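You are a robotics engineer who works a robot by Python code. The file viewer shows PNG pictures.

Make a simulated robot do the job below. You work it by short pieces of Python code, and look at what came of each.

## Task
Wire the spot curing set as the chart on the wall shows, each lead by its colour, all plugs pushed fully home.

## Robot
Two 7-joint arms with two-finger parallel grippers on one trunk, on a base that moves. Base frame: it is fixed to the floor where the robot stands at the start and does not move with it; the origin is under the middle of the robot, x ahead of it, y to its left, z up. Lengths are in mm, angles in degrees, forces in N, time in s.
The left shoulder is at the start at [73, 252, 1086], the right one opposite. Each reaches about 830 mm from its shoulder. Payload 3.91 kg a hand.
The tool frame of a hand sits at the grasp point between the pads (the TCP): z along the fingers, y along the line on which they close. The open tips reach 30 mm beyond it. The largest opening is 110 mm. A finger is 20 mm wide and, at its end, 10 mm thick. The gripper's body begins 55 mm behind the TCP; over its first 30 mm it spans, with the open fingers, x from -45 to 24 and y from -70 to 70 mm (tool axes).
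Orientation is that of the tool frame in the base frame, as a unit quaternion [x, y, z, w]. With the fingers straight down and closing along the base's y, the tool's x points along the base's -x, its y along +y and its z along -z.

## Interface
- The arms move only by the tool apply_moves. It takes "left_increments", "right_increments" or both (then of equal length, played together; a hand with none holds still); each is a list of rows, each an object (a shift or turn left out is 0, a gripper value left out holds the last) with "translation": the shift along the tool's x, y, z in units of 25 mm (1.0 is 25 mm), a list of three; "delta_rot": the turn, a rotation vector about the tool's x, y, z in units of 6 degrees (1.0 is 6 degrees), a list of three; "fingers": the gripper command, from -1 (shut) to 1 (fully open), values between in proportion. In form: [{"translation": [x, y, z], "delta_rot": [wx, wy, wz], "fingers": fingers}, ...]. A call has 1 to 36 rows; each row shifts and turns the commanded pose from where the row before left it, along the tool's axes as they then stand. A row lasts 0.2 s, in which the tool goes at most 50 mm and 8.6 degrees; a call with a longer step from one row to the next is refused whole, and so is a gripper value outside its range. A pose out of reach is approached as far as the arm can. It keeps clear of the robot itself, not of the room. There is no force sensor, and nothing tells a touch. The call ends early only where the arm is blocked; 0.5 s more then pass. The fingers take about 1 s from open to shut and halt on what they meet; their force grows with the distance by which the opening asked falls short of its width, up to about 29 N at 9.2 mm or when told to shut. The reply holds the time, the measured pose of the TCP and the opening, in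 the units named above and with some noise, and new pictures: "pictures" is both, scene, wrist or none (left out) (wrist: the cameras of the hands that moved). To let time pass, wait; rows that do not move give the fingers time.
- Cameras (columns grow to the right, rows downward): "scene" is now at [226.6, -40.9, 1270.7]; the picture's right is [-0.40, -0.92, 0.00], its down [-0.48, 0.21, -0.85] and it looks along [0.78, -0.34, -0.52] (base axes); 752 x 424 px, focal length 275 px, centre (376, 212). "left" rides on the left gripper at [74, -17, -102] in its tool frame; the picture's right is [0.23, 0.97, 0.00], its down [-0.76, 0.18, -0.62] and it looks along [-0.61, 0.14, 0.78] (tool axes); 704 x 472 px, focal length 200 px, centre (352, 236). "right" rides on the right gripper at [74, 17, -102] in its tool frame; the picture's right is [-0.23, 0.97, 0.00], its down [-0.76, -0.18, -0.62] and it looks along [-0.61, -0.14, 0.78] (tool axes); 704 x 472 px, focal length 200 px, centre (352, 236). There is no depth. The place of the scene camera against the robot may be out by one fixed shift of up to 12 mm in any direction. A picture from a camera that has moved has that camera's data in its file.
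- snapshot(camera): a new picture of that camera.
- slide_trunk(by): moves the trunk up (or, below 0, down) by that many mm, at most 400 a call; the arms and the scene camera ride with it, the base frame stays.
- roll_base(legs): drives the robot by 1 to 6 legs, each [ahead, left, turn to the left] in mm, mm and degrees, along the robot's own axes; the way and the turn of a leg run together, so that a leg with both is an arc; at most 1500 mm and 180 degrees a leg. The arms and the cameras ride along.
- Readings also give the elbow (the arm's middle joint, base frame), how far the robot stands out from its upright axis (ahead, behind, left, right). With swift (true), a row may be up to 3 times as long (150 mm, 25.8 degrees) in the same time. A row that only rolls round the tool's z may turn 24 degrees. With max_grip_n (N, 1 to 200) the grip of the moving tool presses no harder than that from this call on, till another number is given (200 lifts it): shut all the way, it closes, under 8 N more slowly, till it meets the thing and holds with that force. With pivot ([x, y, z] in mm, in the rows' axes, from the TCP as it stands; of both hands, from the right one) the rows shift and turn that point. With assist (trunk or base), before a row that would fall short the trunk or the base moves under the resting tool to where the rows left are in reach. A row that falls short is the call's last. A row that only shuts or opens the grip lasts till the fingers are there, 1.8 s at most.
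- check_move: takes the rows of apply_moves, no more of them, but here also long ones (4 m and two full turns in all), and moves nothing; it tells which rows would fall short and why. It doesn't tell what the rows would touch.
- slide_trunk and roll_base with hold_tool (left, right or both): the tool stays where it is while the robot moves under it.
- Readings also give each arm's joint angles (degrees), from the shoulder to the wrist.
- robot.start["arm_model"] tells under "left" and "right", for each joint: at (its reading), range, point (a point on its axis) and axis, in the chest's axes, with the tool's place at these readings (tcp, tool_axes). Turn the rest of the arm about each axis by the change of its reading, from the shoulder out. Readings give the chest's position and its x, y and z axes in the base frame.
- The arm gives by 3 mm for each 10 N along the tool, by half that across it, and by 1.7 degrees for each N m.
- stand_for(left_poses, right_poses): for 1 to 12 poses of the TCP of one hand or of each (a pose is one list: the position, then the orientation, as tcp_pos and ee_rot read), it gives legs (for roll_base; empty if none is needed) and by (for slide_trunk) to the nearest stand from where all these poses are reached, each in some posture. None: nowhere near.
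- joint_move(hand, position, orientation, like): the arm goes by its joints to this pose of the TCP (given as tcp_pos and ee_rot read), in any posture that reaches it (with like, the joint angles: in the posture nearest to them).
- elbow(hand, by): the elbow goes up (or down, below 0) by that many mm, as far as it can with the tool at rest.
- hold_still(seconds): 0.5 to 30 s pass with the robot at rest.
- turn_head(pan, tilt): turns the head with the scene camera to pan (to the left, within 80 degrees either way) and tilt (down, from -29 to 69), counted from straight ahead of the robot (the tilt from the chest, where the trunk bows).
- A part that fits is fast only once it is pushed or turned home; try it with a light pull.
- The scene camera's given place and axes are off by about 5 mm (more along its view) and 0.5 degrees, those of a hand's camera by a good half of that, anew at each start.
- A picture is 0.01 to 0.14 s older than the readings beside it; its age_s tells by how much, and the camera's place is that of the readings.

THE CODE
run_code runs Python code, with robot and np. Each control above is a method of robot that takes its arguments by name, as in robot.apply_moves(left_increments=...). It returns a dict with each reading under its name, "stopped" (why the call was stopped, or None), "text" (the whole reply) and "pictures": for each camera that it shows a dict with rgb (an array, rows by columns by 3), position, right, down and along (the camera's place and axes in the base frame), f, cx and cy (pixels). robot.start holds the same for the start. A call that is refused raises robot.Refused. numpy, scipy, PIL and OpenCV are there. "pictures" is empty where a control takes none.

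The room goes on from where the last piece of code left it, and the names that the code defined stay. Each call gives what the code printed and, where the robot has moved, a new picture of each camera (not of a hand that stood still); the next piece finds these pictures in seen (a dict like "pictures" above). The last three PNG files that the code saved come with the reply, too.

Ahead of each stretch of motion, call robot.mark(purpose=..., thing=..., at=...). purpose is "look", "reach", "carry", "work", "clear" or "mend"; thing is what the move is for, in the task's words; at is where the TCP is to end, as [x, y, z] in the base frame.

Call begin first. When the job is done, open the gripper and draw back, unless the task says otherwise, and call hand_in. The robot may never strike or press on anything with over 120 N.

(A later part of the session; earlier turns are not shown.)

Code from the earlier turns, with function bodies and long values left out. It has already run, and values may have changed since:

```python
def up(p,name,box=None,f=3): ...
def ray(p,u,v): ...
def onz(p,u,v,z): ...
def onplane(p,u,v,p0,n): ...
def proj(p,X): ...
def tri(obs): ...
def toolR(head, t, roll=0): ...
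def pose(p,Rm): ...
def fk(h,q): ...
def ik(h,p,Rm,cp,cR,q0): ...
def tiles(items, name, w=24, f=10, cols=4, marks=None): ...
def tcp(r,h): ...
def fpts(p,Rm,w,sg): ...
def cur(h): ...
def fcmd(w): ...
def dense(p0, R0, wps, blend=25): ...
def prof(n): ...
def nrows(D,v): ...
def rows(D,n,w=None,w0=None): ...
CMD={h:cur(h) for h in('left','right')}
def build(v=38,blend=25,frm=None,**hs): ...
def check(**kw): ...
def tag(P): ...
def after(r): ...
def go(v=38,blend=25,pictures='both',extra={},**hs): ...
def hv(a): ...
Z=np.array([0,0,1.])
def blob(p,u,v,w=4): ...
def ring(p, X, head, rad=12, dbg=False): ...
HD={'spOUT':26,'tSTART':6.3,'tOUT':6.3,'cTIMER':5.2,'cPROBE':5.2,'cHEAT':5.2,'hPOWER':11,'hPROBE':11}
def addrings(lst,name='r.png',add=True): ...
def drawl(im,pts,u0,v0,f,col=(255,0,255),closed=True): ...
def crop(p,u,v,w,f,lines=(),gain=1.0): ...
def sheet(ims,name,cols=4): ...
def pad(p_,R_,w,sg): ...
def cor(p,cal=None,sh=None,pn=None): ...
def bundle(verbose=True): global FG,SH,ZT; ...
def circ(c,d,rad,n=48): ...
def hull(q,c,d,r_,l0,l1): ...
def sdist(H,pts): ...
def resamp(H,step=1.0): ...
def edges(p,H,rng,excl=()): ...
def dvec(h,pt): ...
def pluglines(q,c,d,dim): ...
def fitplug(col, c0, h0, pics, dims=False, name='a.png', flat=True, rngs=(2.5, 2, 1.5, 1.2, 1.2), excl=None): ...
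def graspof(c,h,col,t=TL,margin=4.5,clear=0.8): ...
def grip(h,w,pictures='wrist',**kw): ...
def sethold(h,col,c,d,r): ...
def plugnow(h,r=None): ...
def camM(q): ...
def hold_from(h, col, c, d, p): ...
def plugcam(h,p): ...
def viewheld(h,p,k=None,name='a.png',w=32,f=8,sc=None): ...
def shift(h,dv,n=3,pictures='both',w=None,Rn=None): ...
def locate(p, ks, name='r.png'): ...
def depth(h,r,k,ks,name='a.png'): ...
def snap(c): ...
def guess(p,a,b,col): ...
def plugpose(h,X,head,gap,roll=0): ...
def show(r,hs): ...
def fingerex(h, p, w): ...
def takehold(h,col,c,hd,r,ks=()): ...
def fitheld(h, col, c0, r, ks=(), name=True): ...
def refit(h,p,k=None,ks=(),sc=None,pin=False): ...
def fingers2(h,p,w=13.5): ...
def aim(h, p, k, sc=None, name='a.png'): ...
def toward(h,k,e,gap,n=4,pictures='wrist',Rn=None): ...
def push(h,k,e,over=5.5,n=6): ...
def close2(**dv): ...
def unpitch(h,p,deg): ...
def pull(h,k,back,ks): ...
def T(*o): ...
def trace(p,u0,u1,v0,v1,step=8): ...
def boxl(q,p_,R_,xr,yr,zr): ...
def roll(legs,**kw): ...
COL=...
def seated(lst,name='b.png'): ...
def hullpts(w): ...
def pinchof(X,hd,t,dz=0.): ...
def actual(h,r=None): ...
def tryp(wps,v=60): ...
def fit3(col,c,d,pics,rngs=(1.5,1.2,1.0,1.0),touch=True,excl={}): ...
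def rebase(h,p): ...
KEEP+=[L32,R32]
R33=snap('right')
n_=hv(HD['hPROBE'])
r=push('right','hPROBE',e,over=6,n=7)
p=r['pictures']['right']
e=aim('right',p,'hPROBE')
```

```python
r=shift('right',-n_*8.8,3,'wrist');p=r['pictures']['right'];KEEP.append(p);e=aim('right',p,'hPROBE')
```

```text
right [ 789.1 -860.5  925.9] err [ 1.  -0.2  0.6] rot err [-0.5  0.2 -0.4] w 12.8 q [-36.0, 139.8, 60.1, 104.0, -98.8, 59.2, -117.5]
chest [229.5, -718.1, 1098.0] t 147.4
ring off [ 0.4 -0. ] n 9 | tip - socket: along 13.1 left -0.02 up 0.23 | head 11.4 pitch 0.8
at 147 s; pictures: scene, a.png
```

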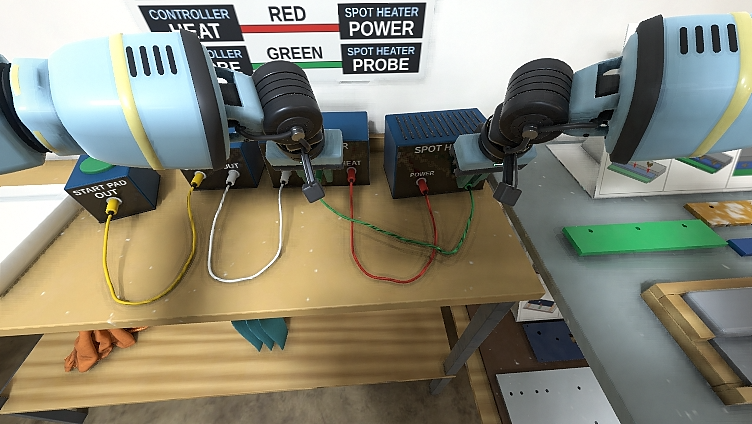

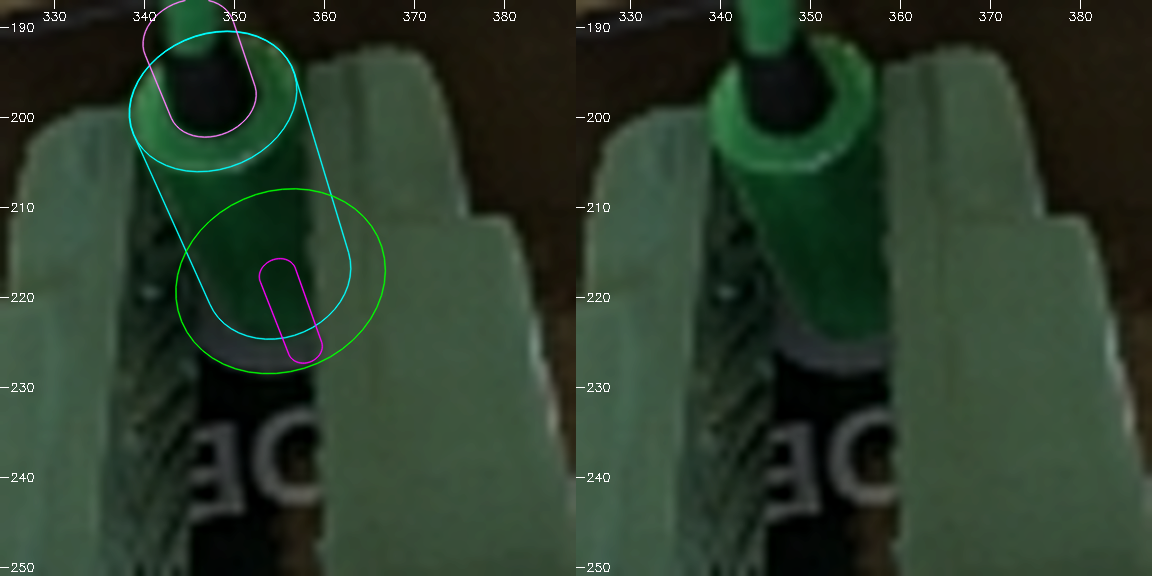

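```python
robot.mark(purpose='clear',thing='green lead',at=[650,-930,1060])
grip('right',32,'none')
(pL,RL_),(pR,RR_)=CMD['left'],CMD['right']
plan=dict(left=dict(wp=[(pL-RL_[:,2]*60,RL_),([640,-440,1075],RL_)]),right=dict(wp=[(pR-RR_[:,2]*60,RR_),([650,-930,1060],RR_)]))
b=build(v=32,**plan)
for k_ in b:
    for i,row in enumerate(b[k_]): row['fingers']=fcmd(32) if i<4 else 1.0
t=robot.check_move(**b)['text'];print(t)
if 'every row' in t:
    r=robot.apply_moves(pictures='both',**b);after(r);print(r['text'][:420])
    LF,RF,SF=[r['pictures'][k] for k in('left','right','scene')];KEEP+=[LF,RF,SF]
    seated([(k,SF) for k in COL],'a.png')
    seated([(k,LF) for k in('spOUT','tSTART','tOUT','cTIMER','cPROBE')]+[(k,RF) for k in('cHEAT','hPOWER','hPROBE')],'b.png')
    up(SF,'c.png',(40,0,560,340),3)
```

```text
right [ 788.  -859.3  924.5] err [-0.1  1.  -0.8] rot err [-0.4  0.  -0.3] w 31.4 q [-36.0, 140.0, 60.1, 104.0, -98.9, 59.2, -117.4]
chest [229.3, -718.0, 1098.0] t 148.1
every row is in reach
clock: 150.7
left_tcp_pos: [637.5, -438.2, 1073.7]
left_ee_rot: [-0.045, 0.971, 0.01, 0.233]
left_width: 110.2
left_joint angles: [151.0, 53.0, -96.4, 120.1, -89.7, 84.9, -114.7]
left_elbow: [377.4, -192.9, 1196.6]
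right_tcp_pos: [648.5, -928.9, 1058.6]
right_ee_rot: [-0.096, 0.971, 0.02, 0.216]
right_width: 110.0
right_joint angles: [-12.3, 118.5, 66.1, 129.8, -84.2, 78.5, -118.2]
right_elbow: [444.0, -1228.6, 1211.
at 151 s; pictures: scene, right, left, a.png, b.png, c.png
```

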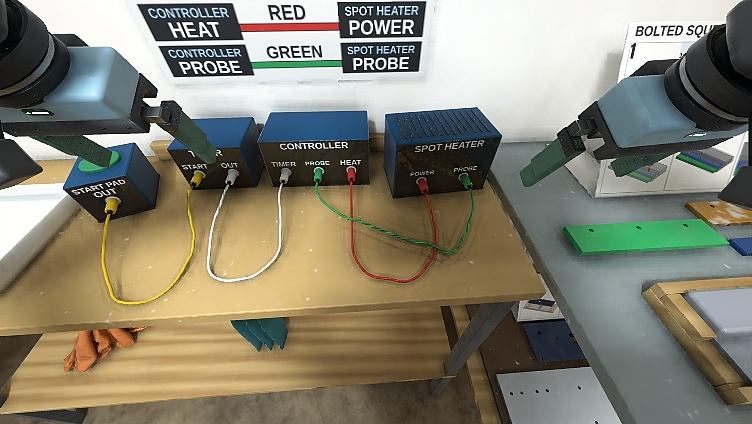

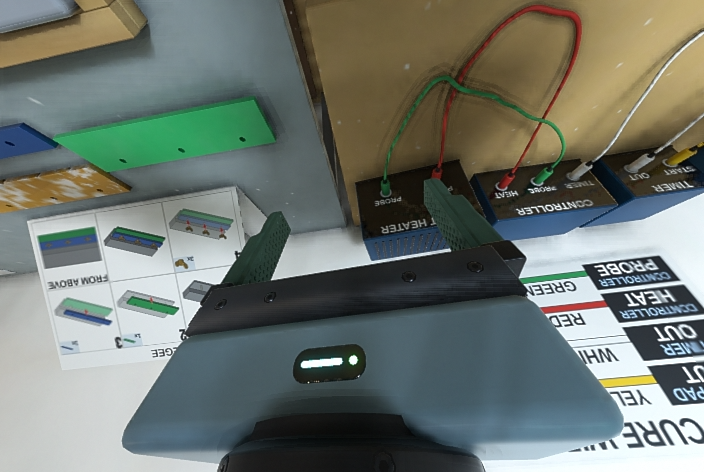

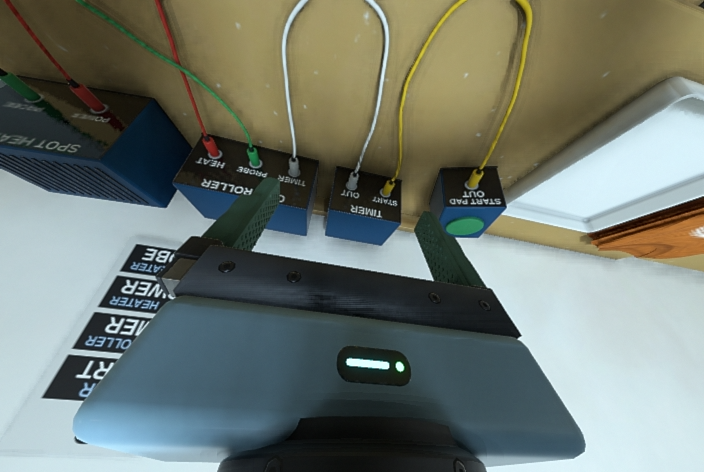

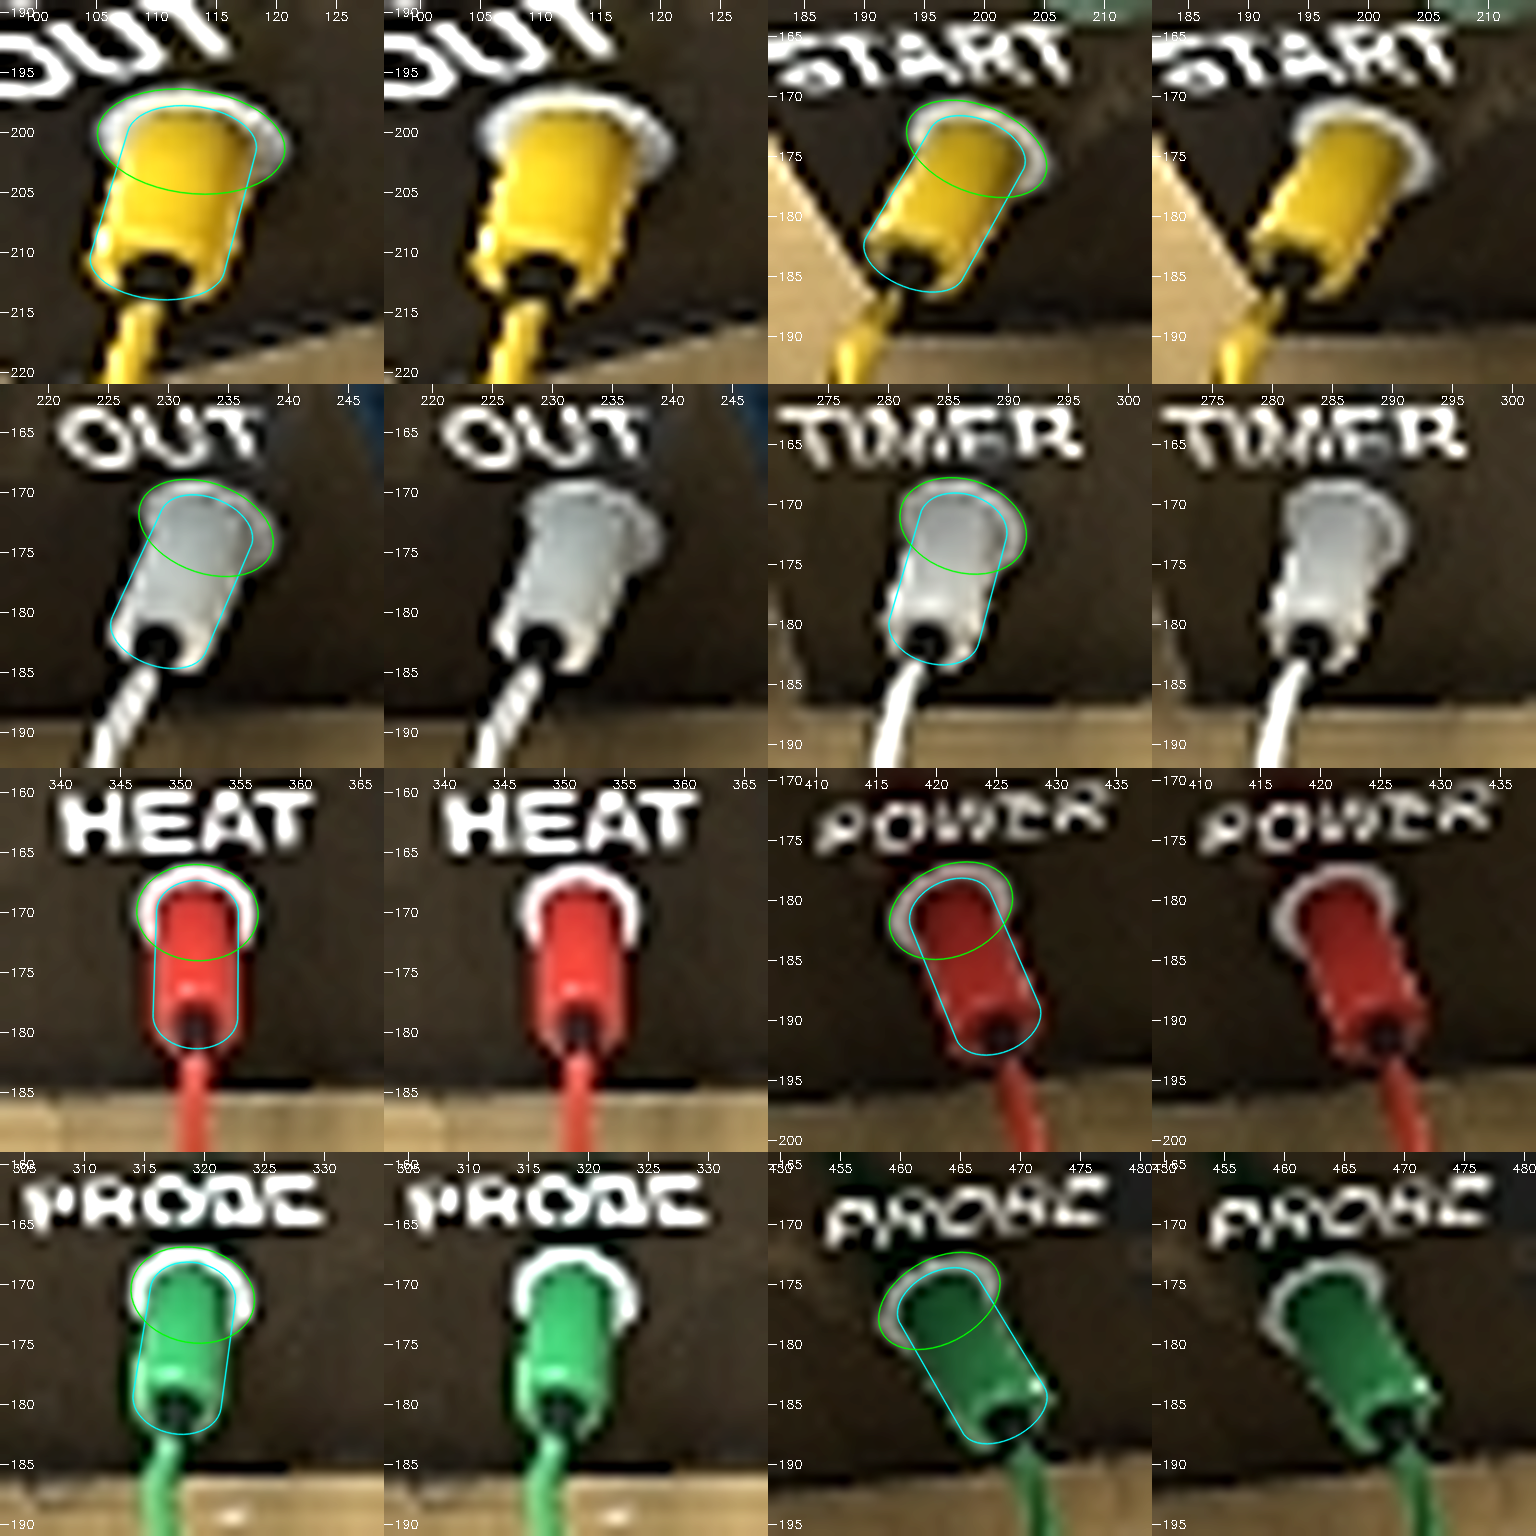

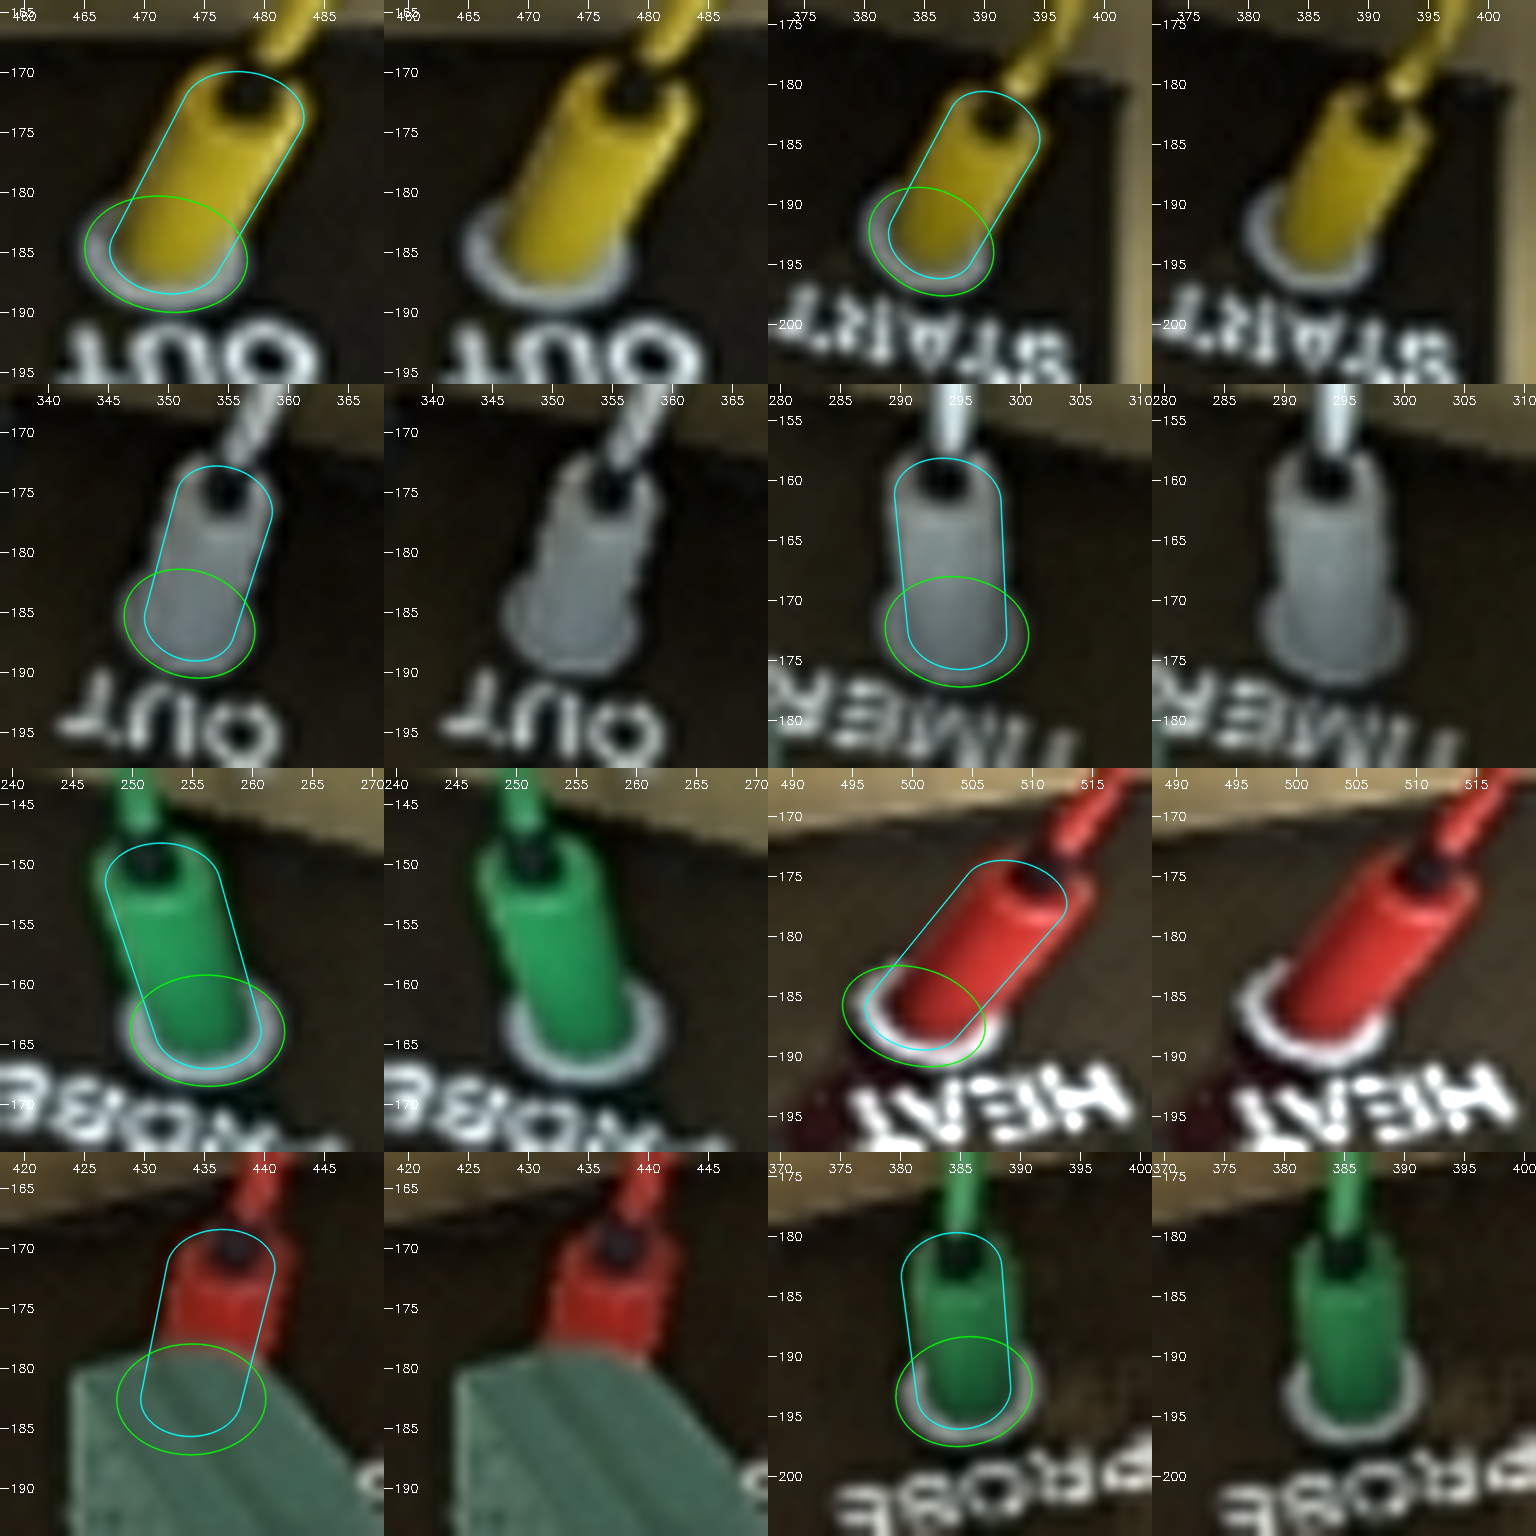

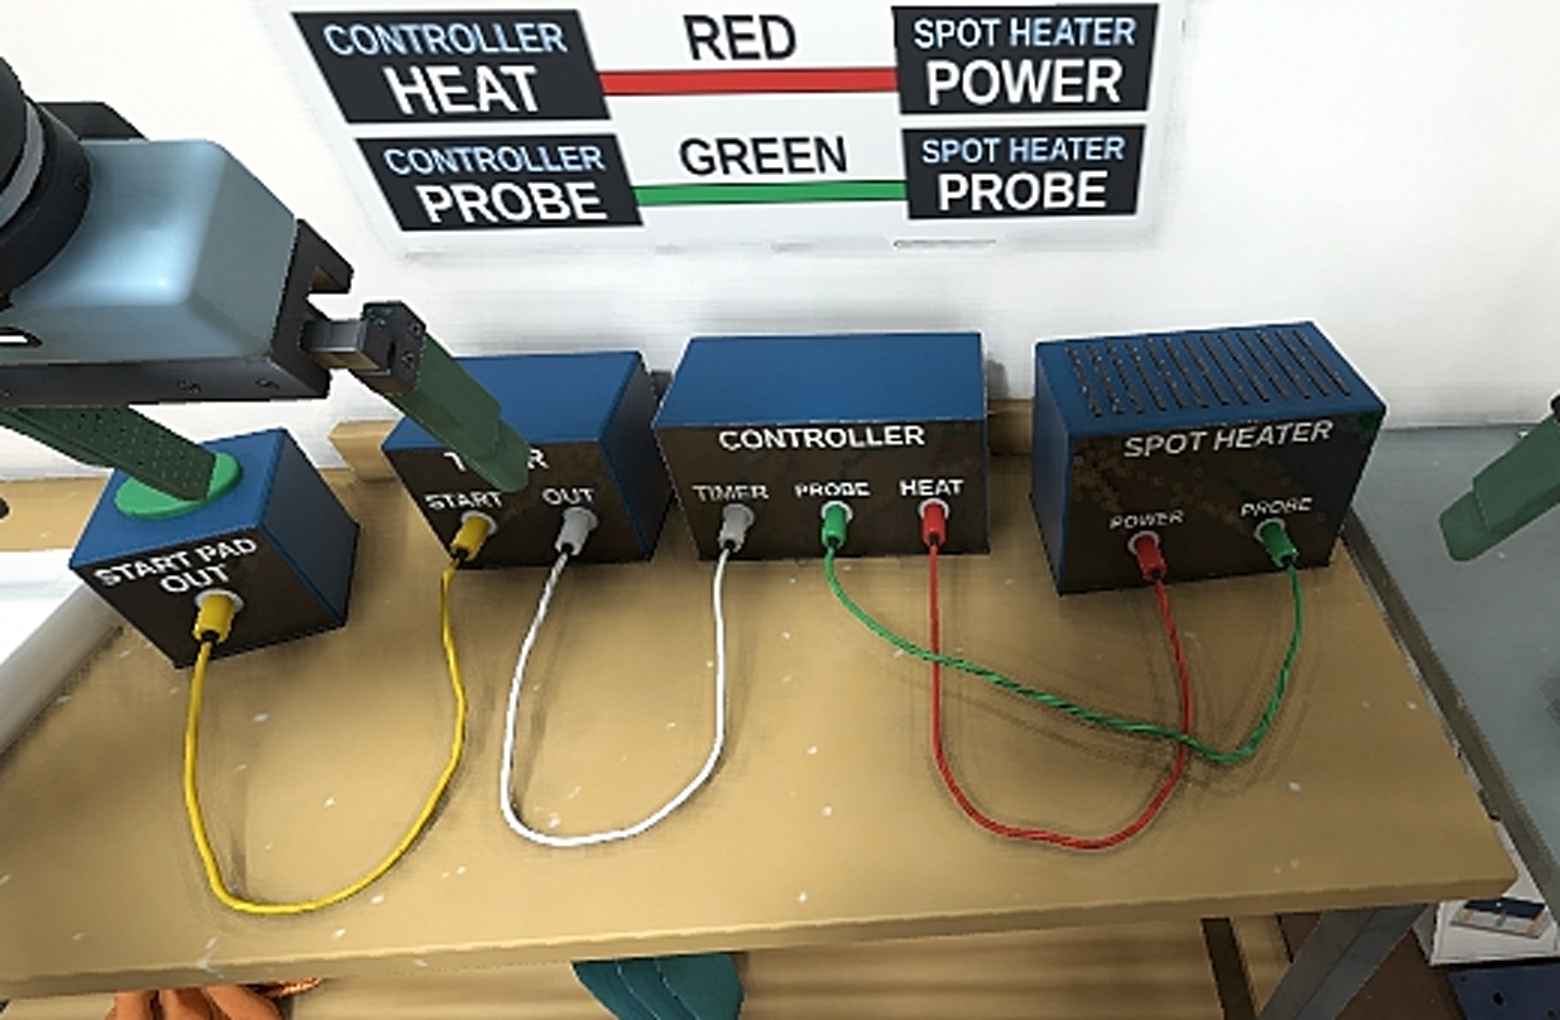

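Request:
hand_in()

```text
Handed in.
```

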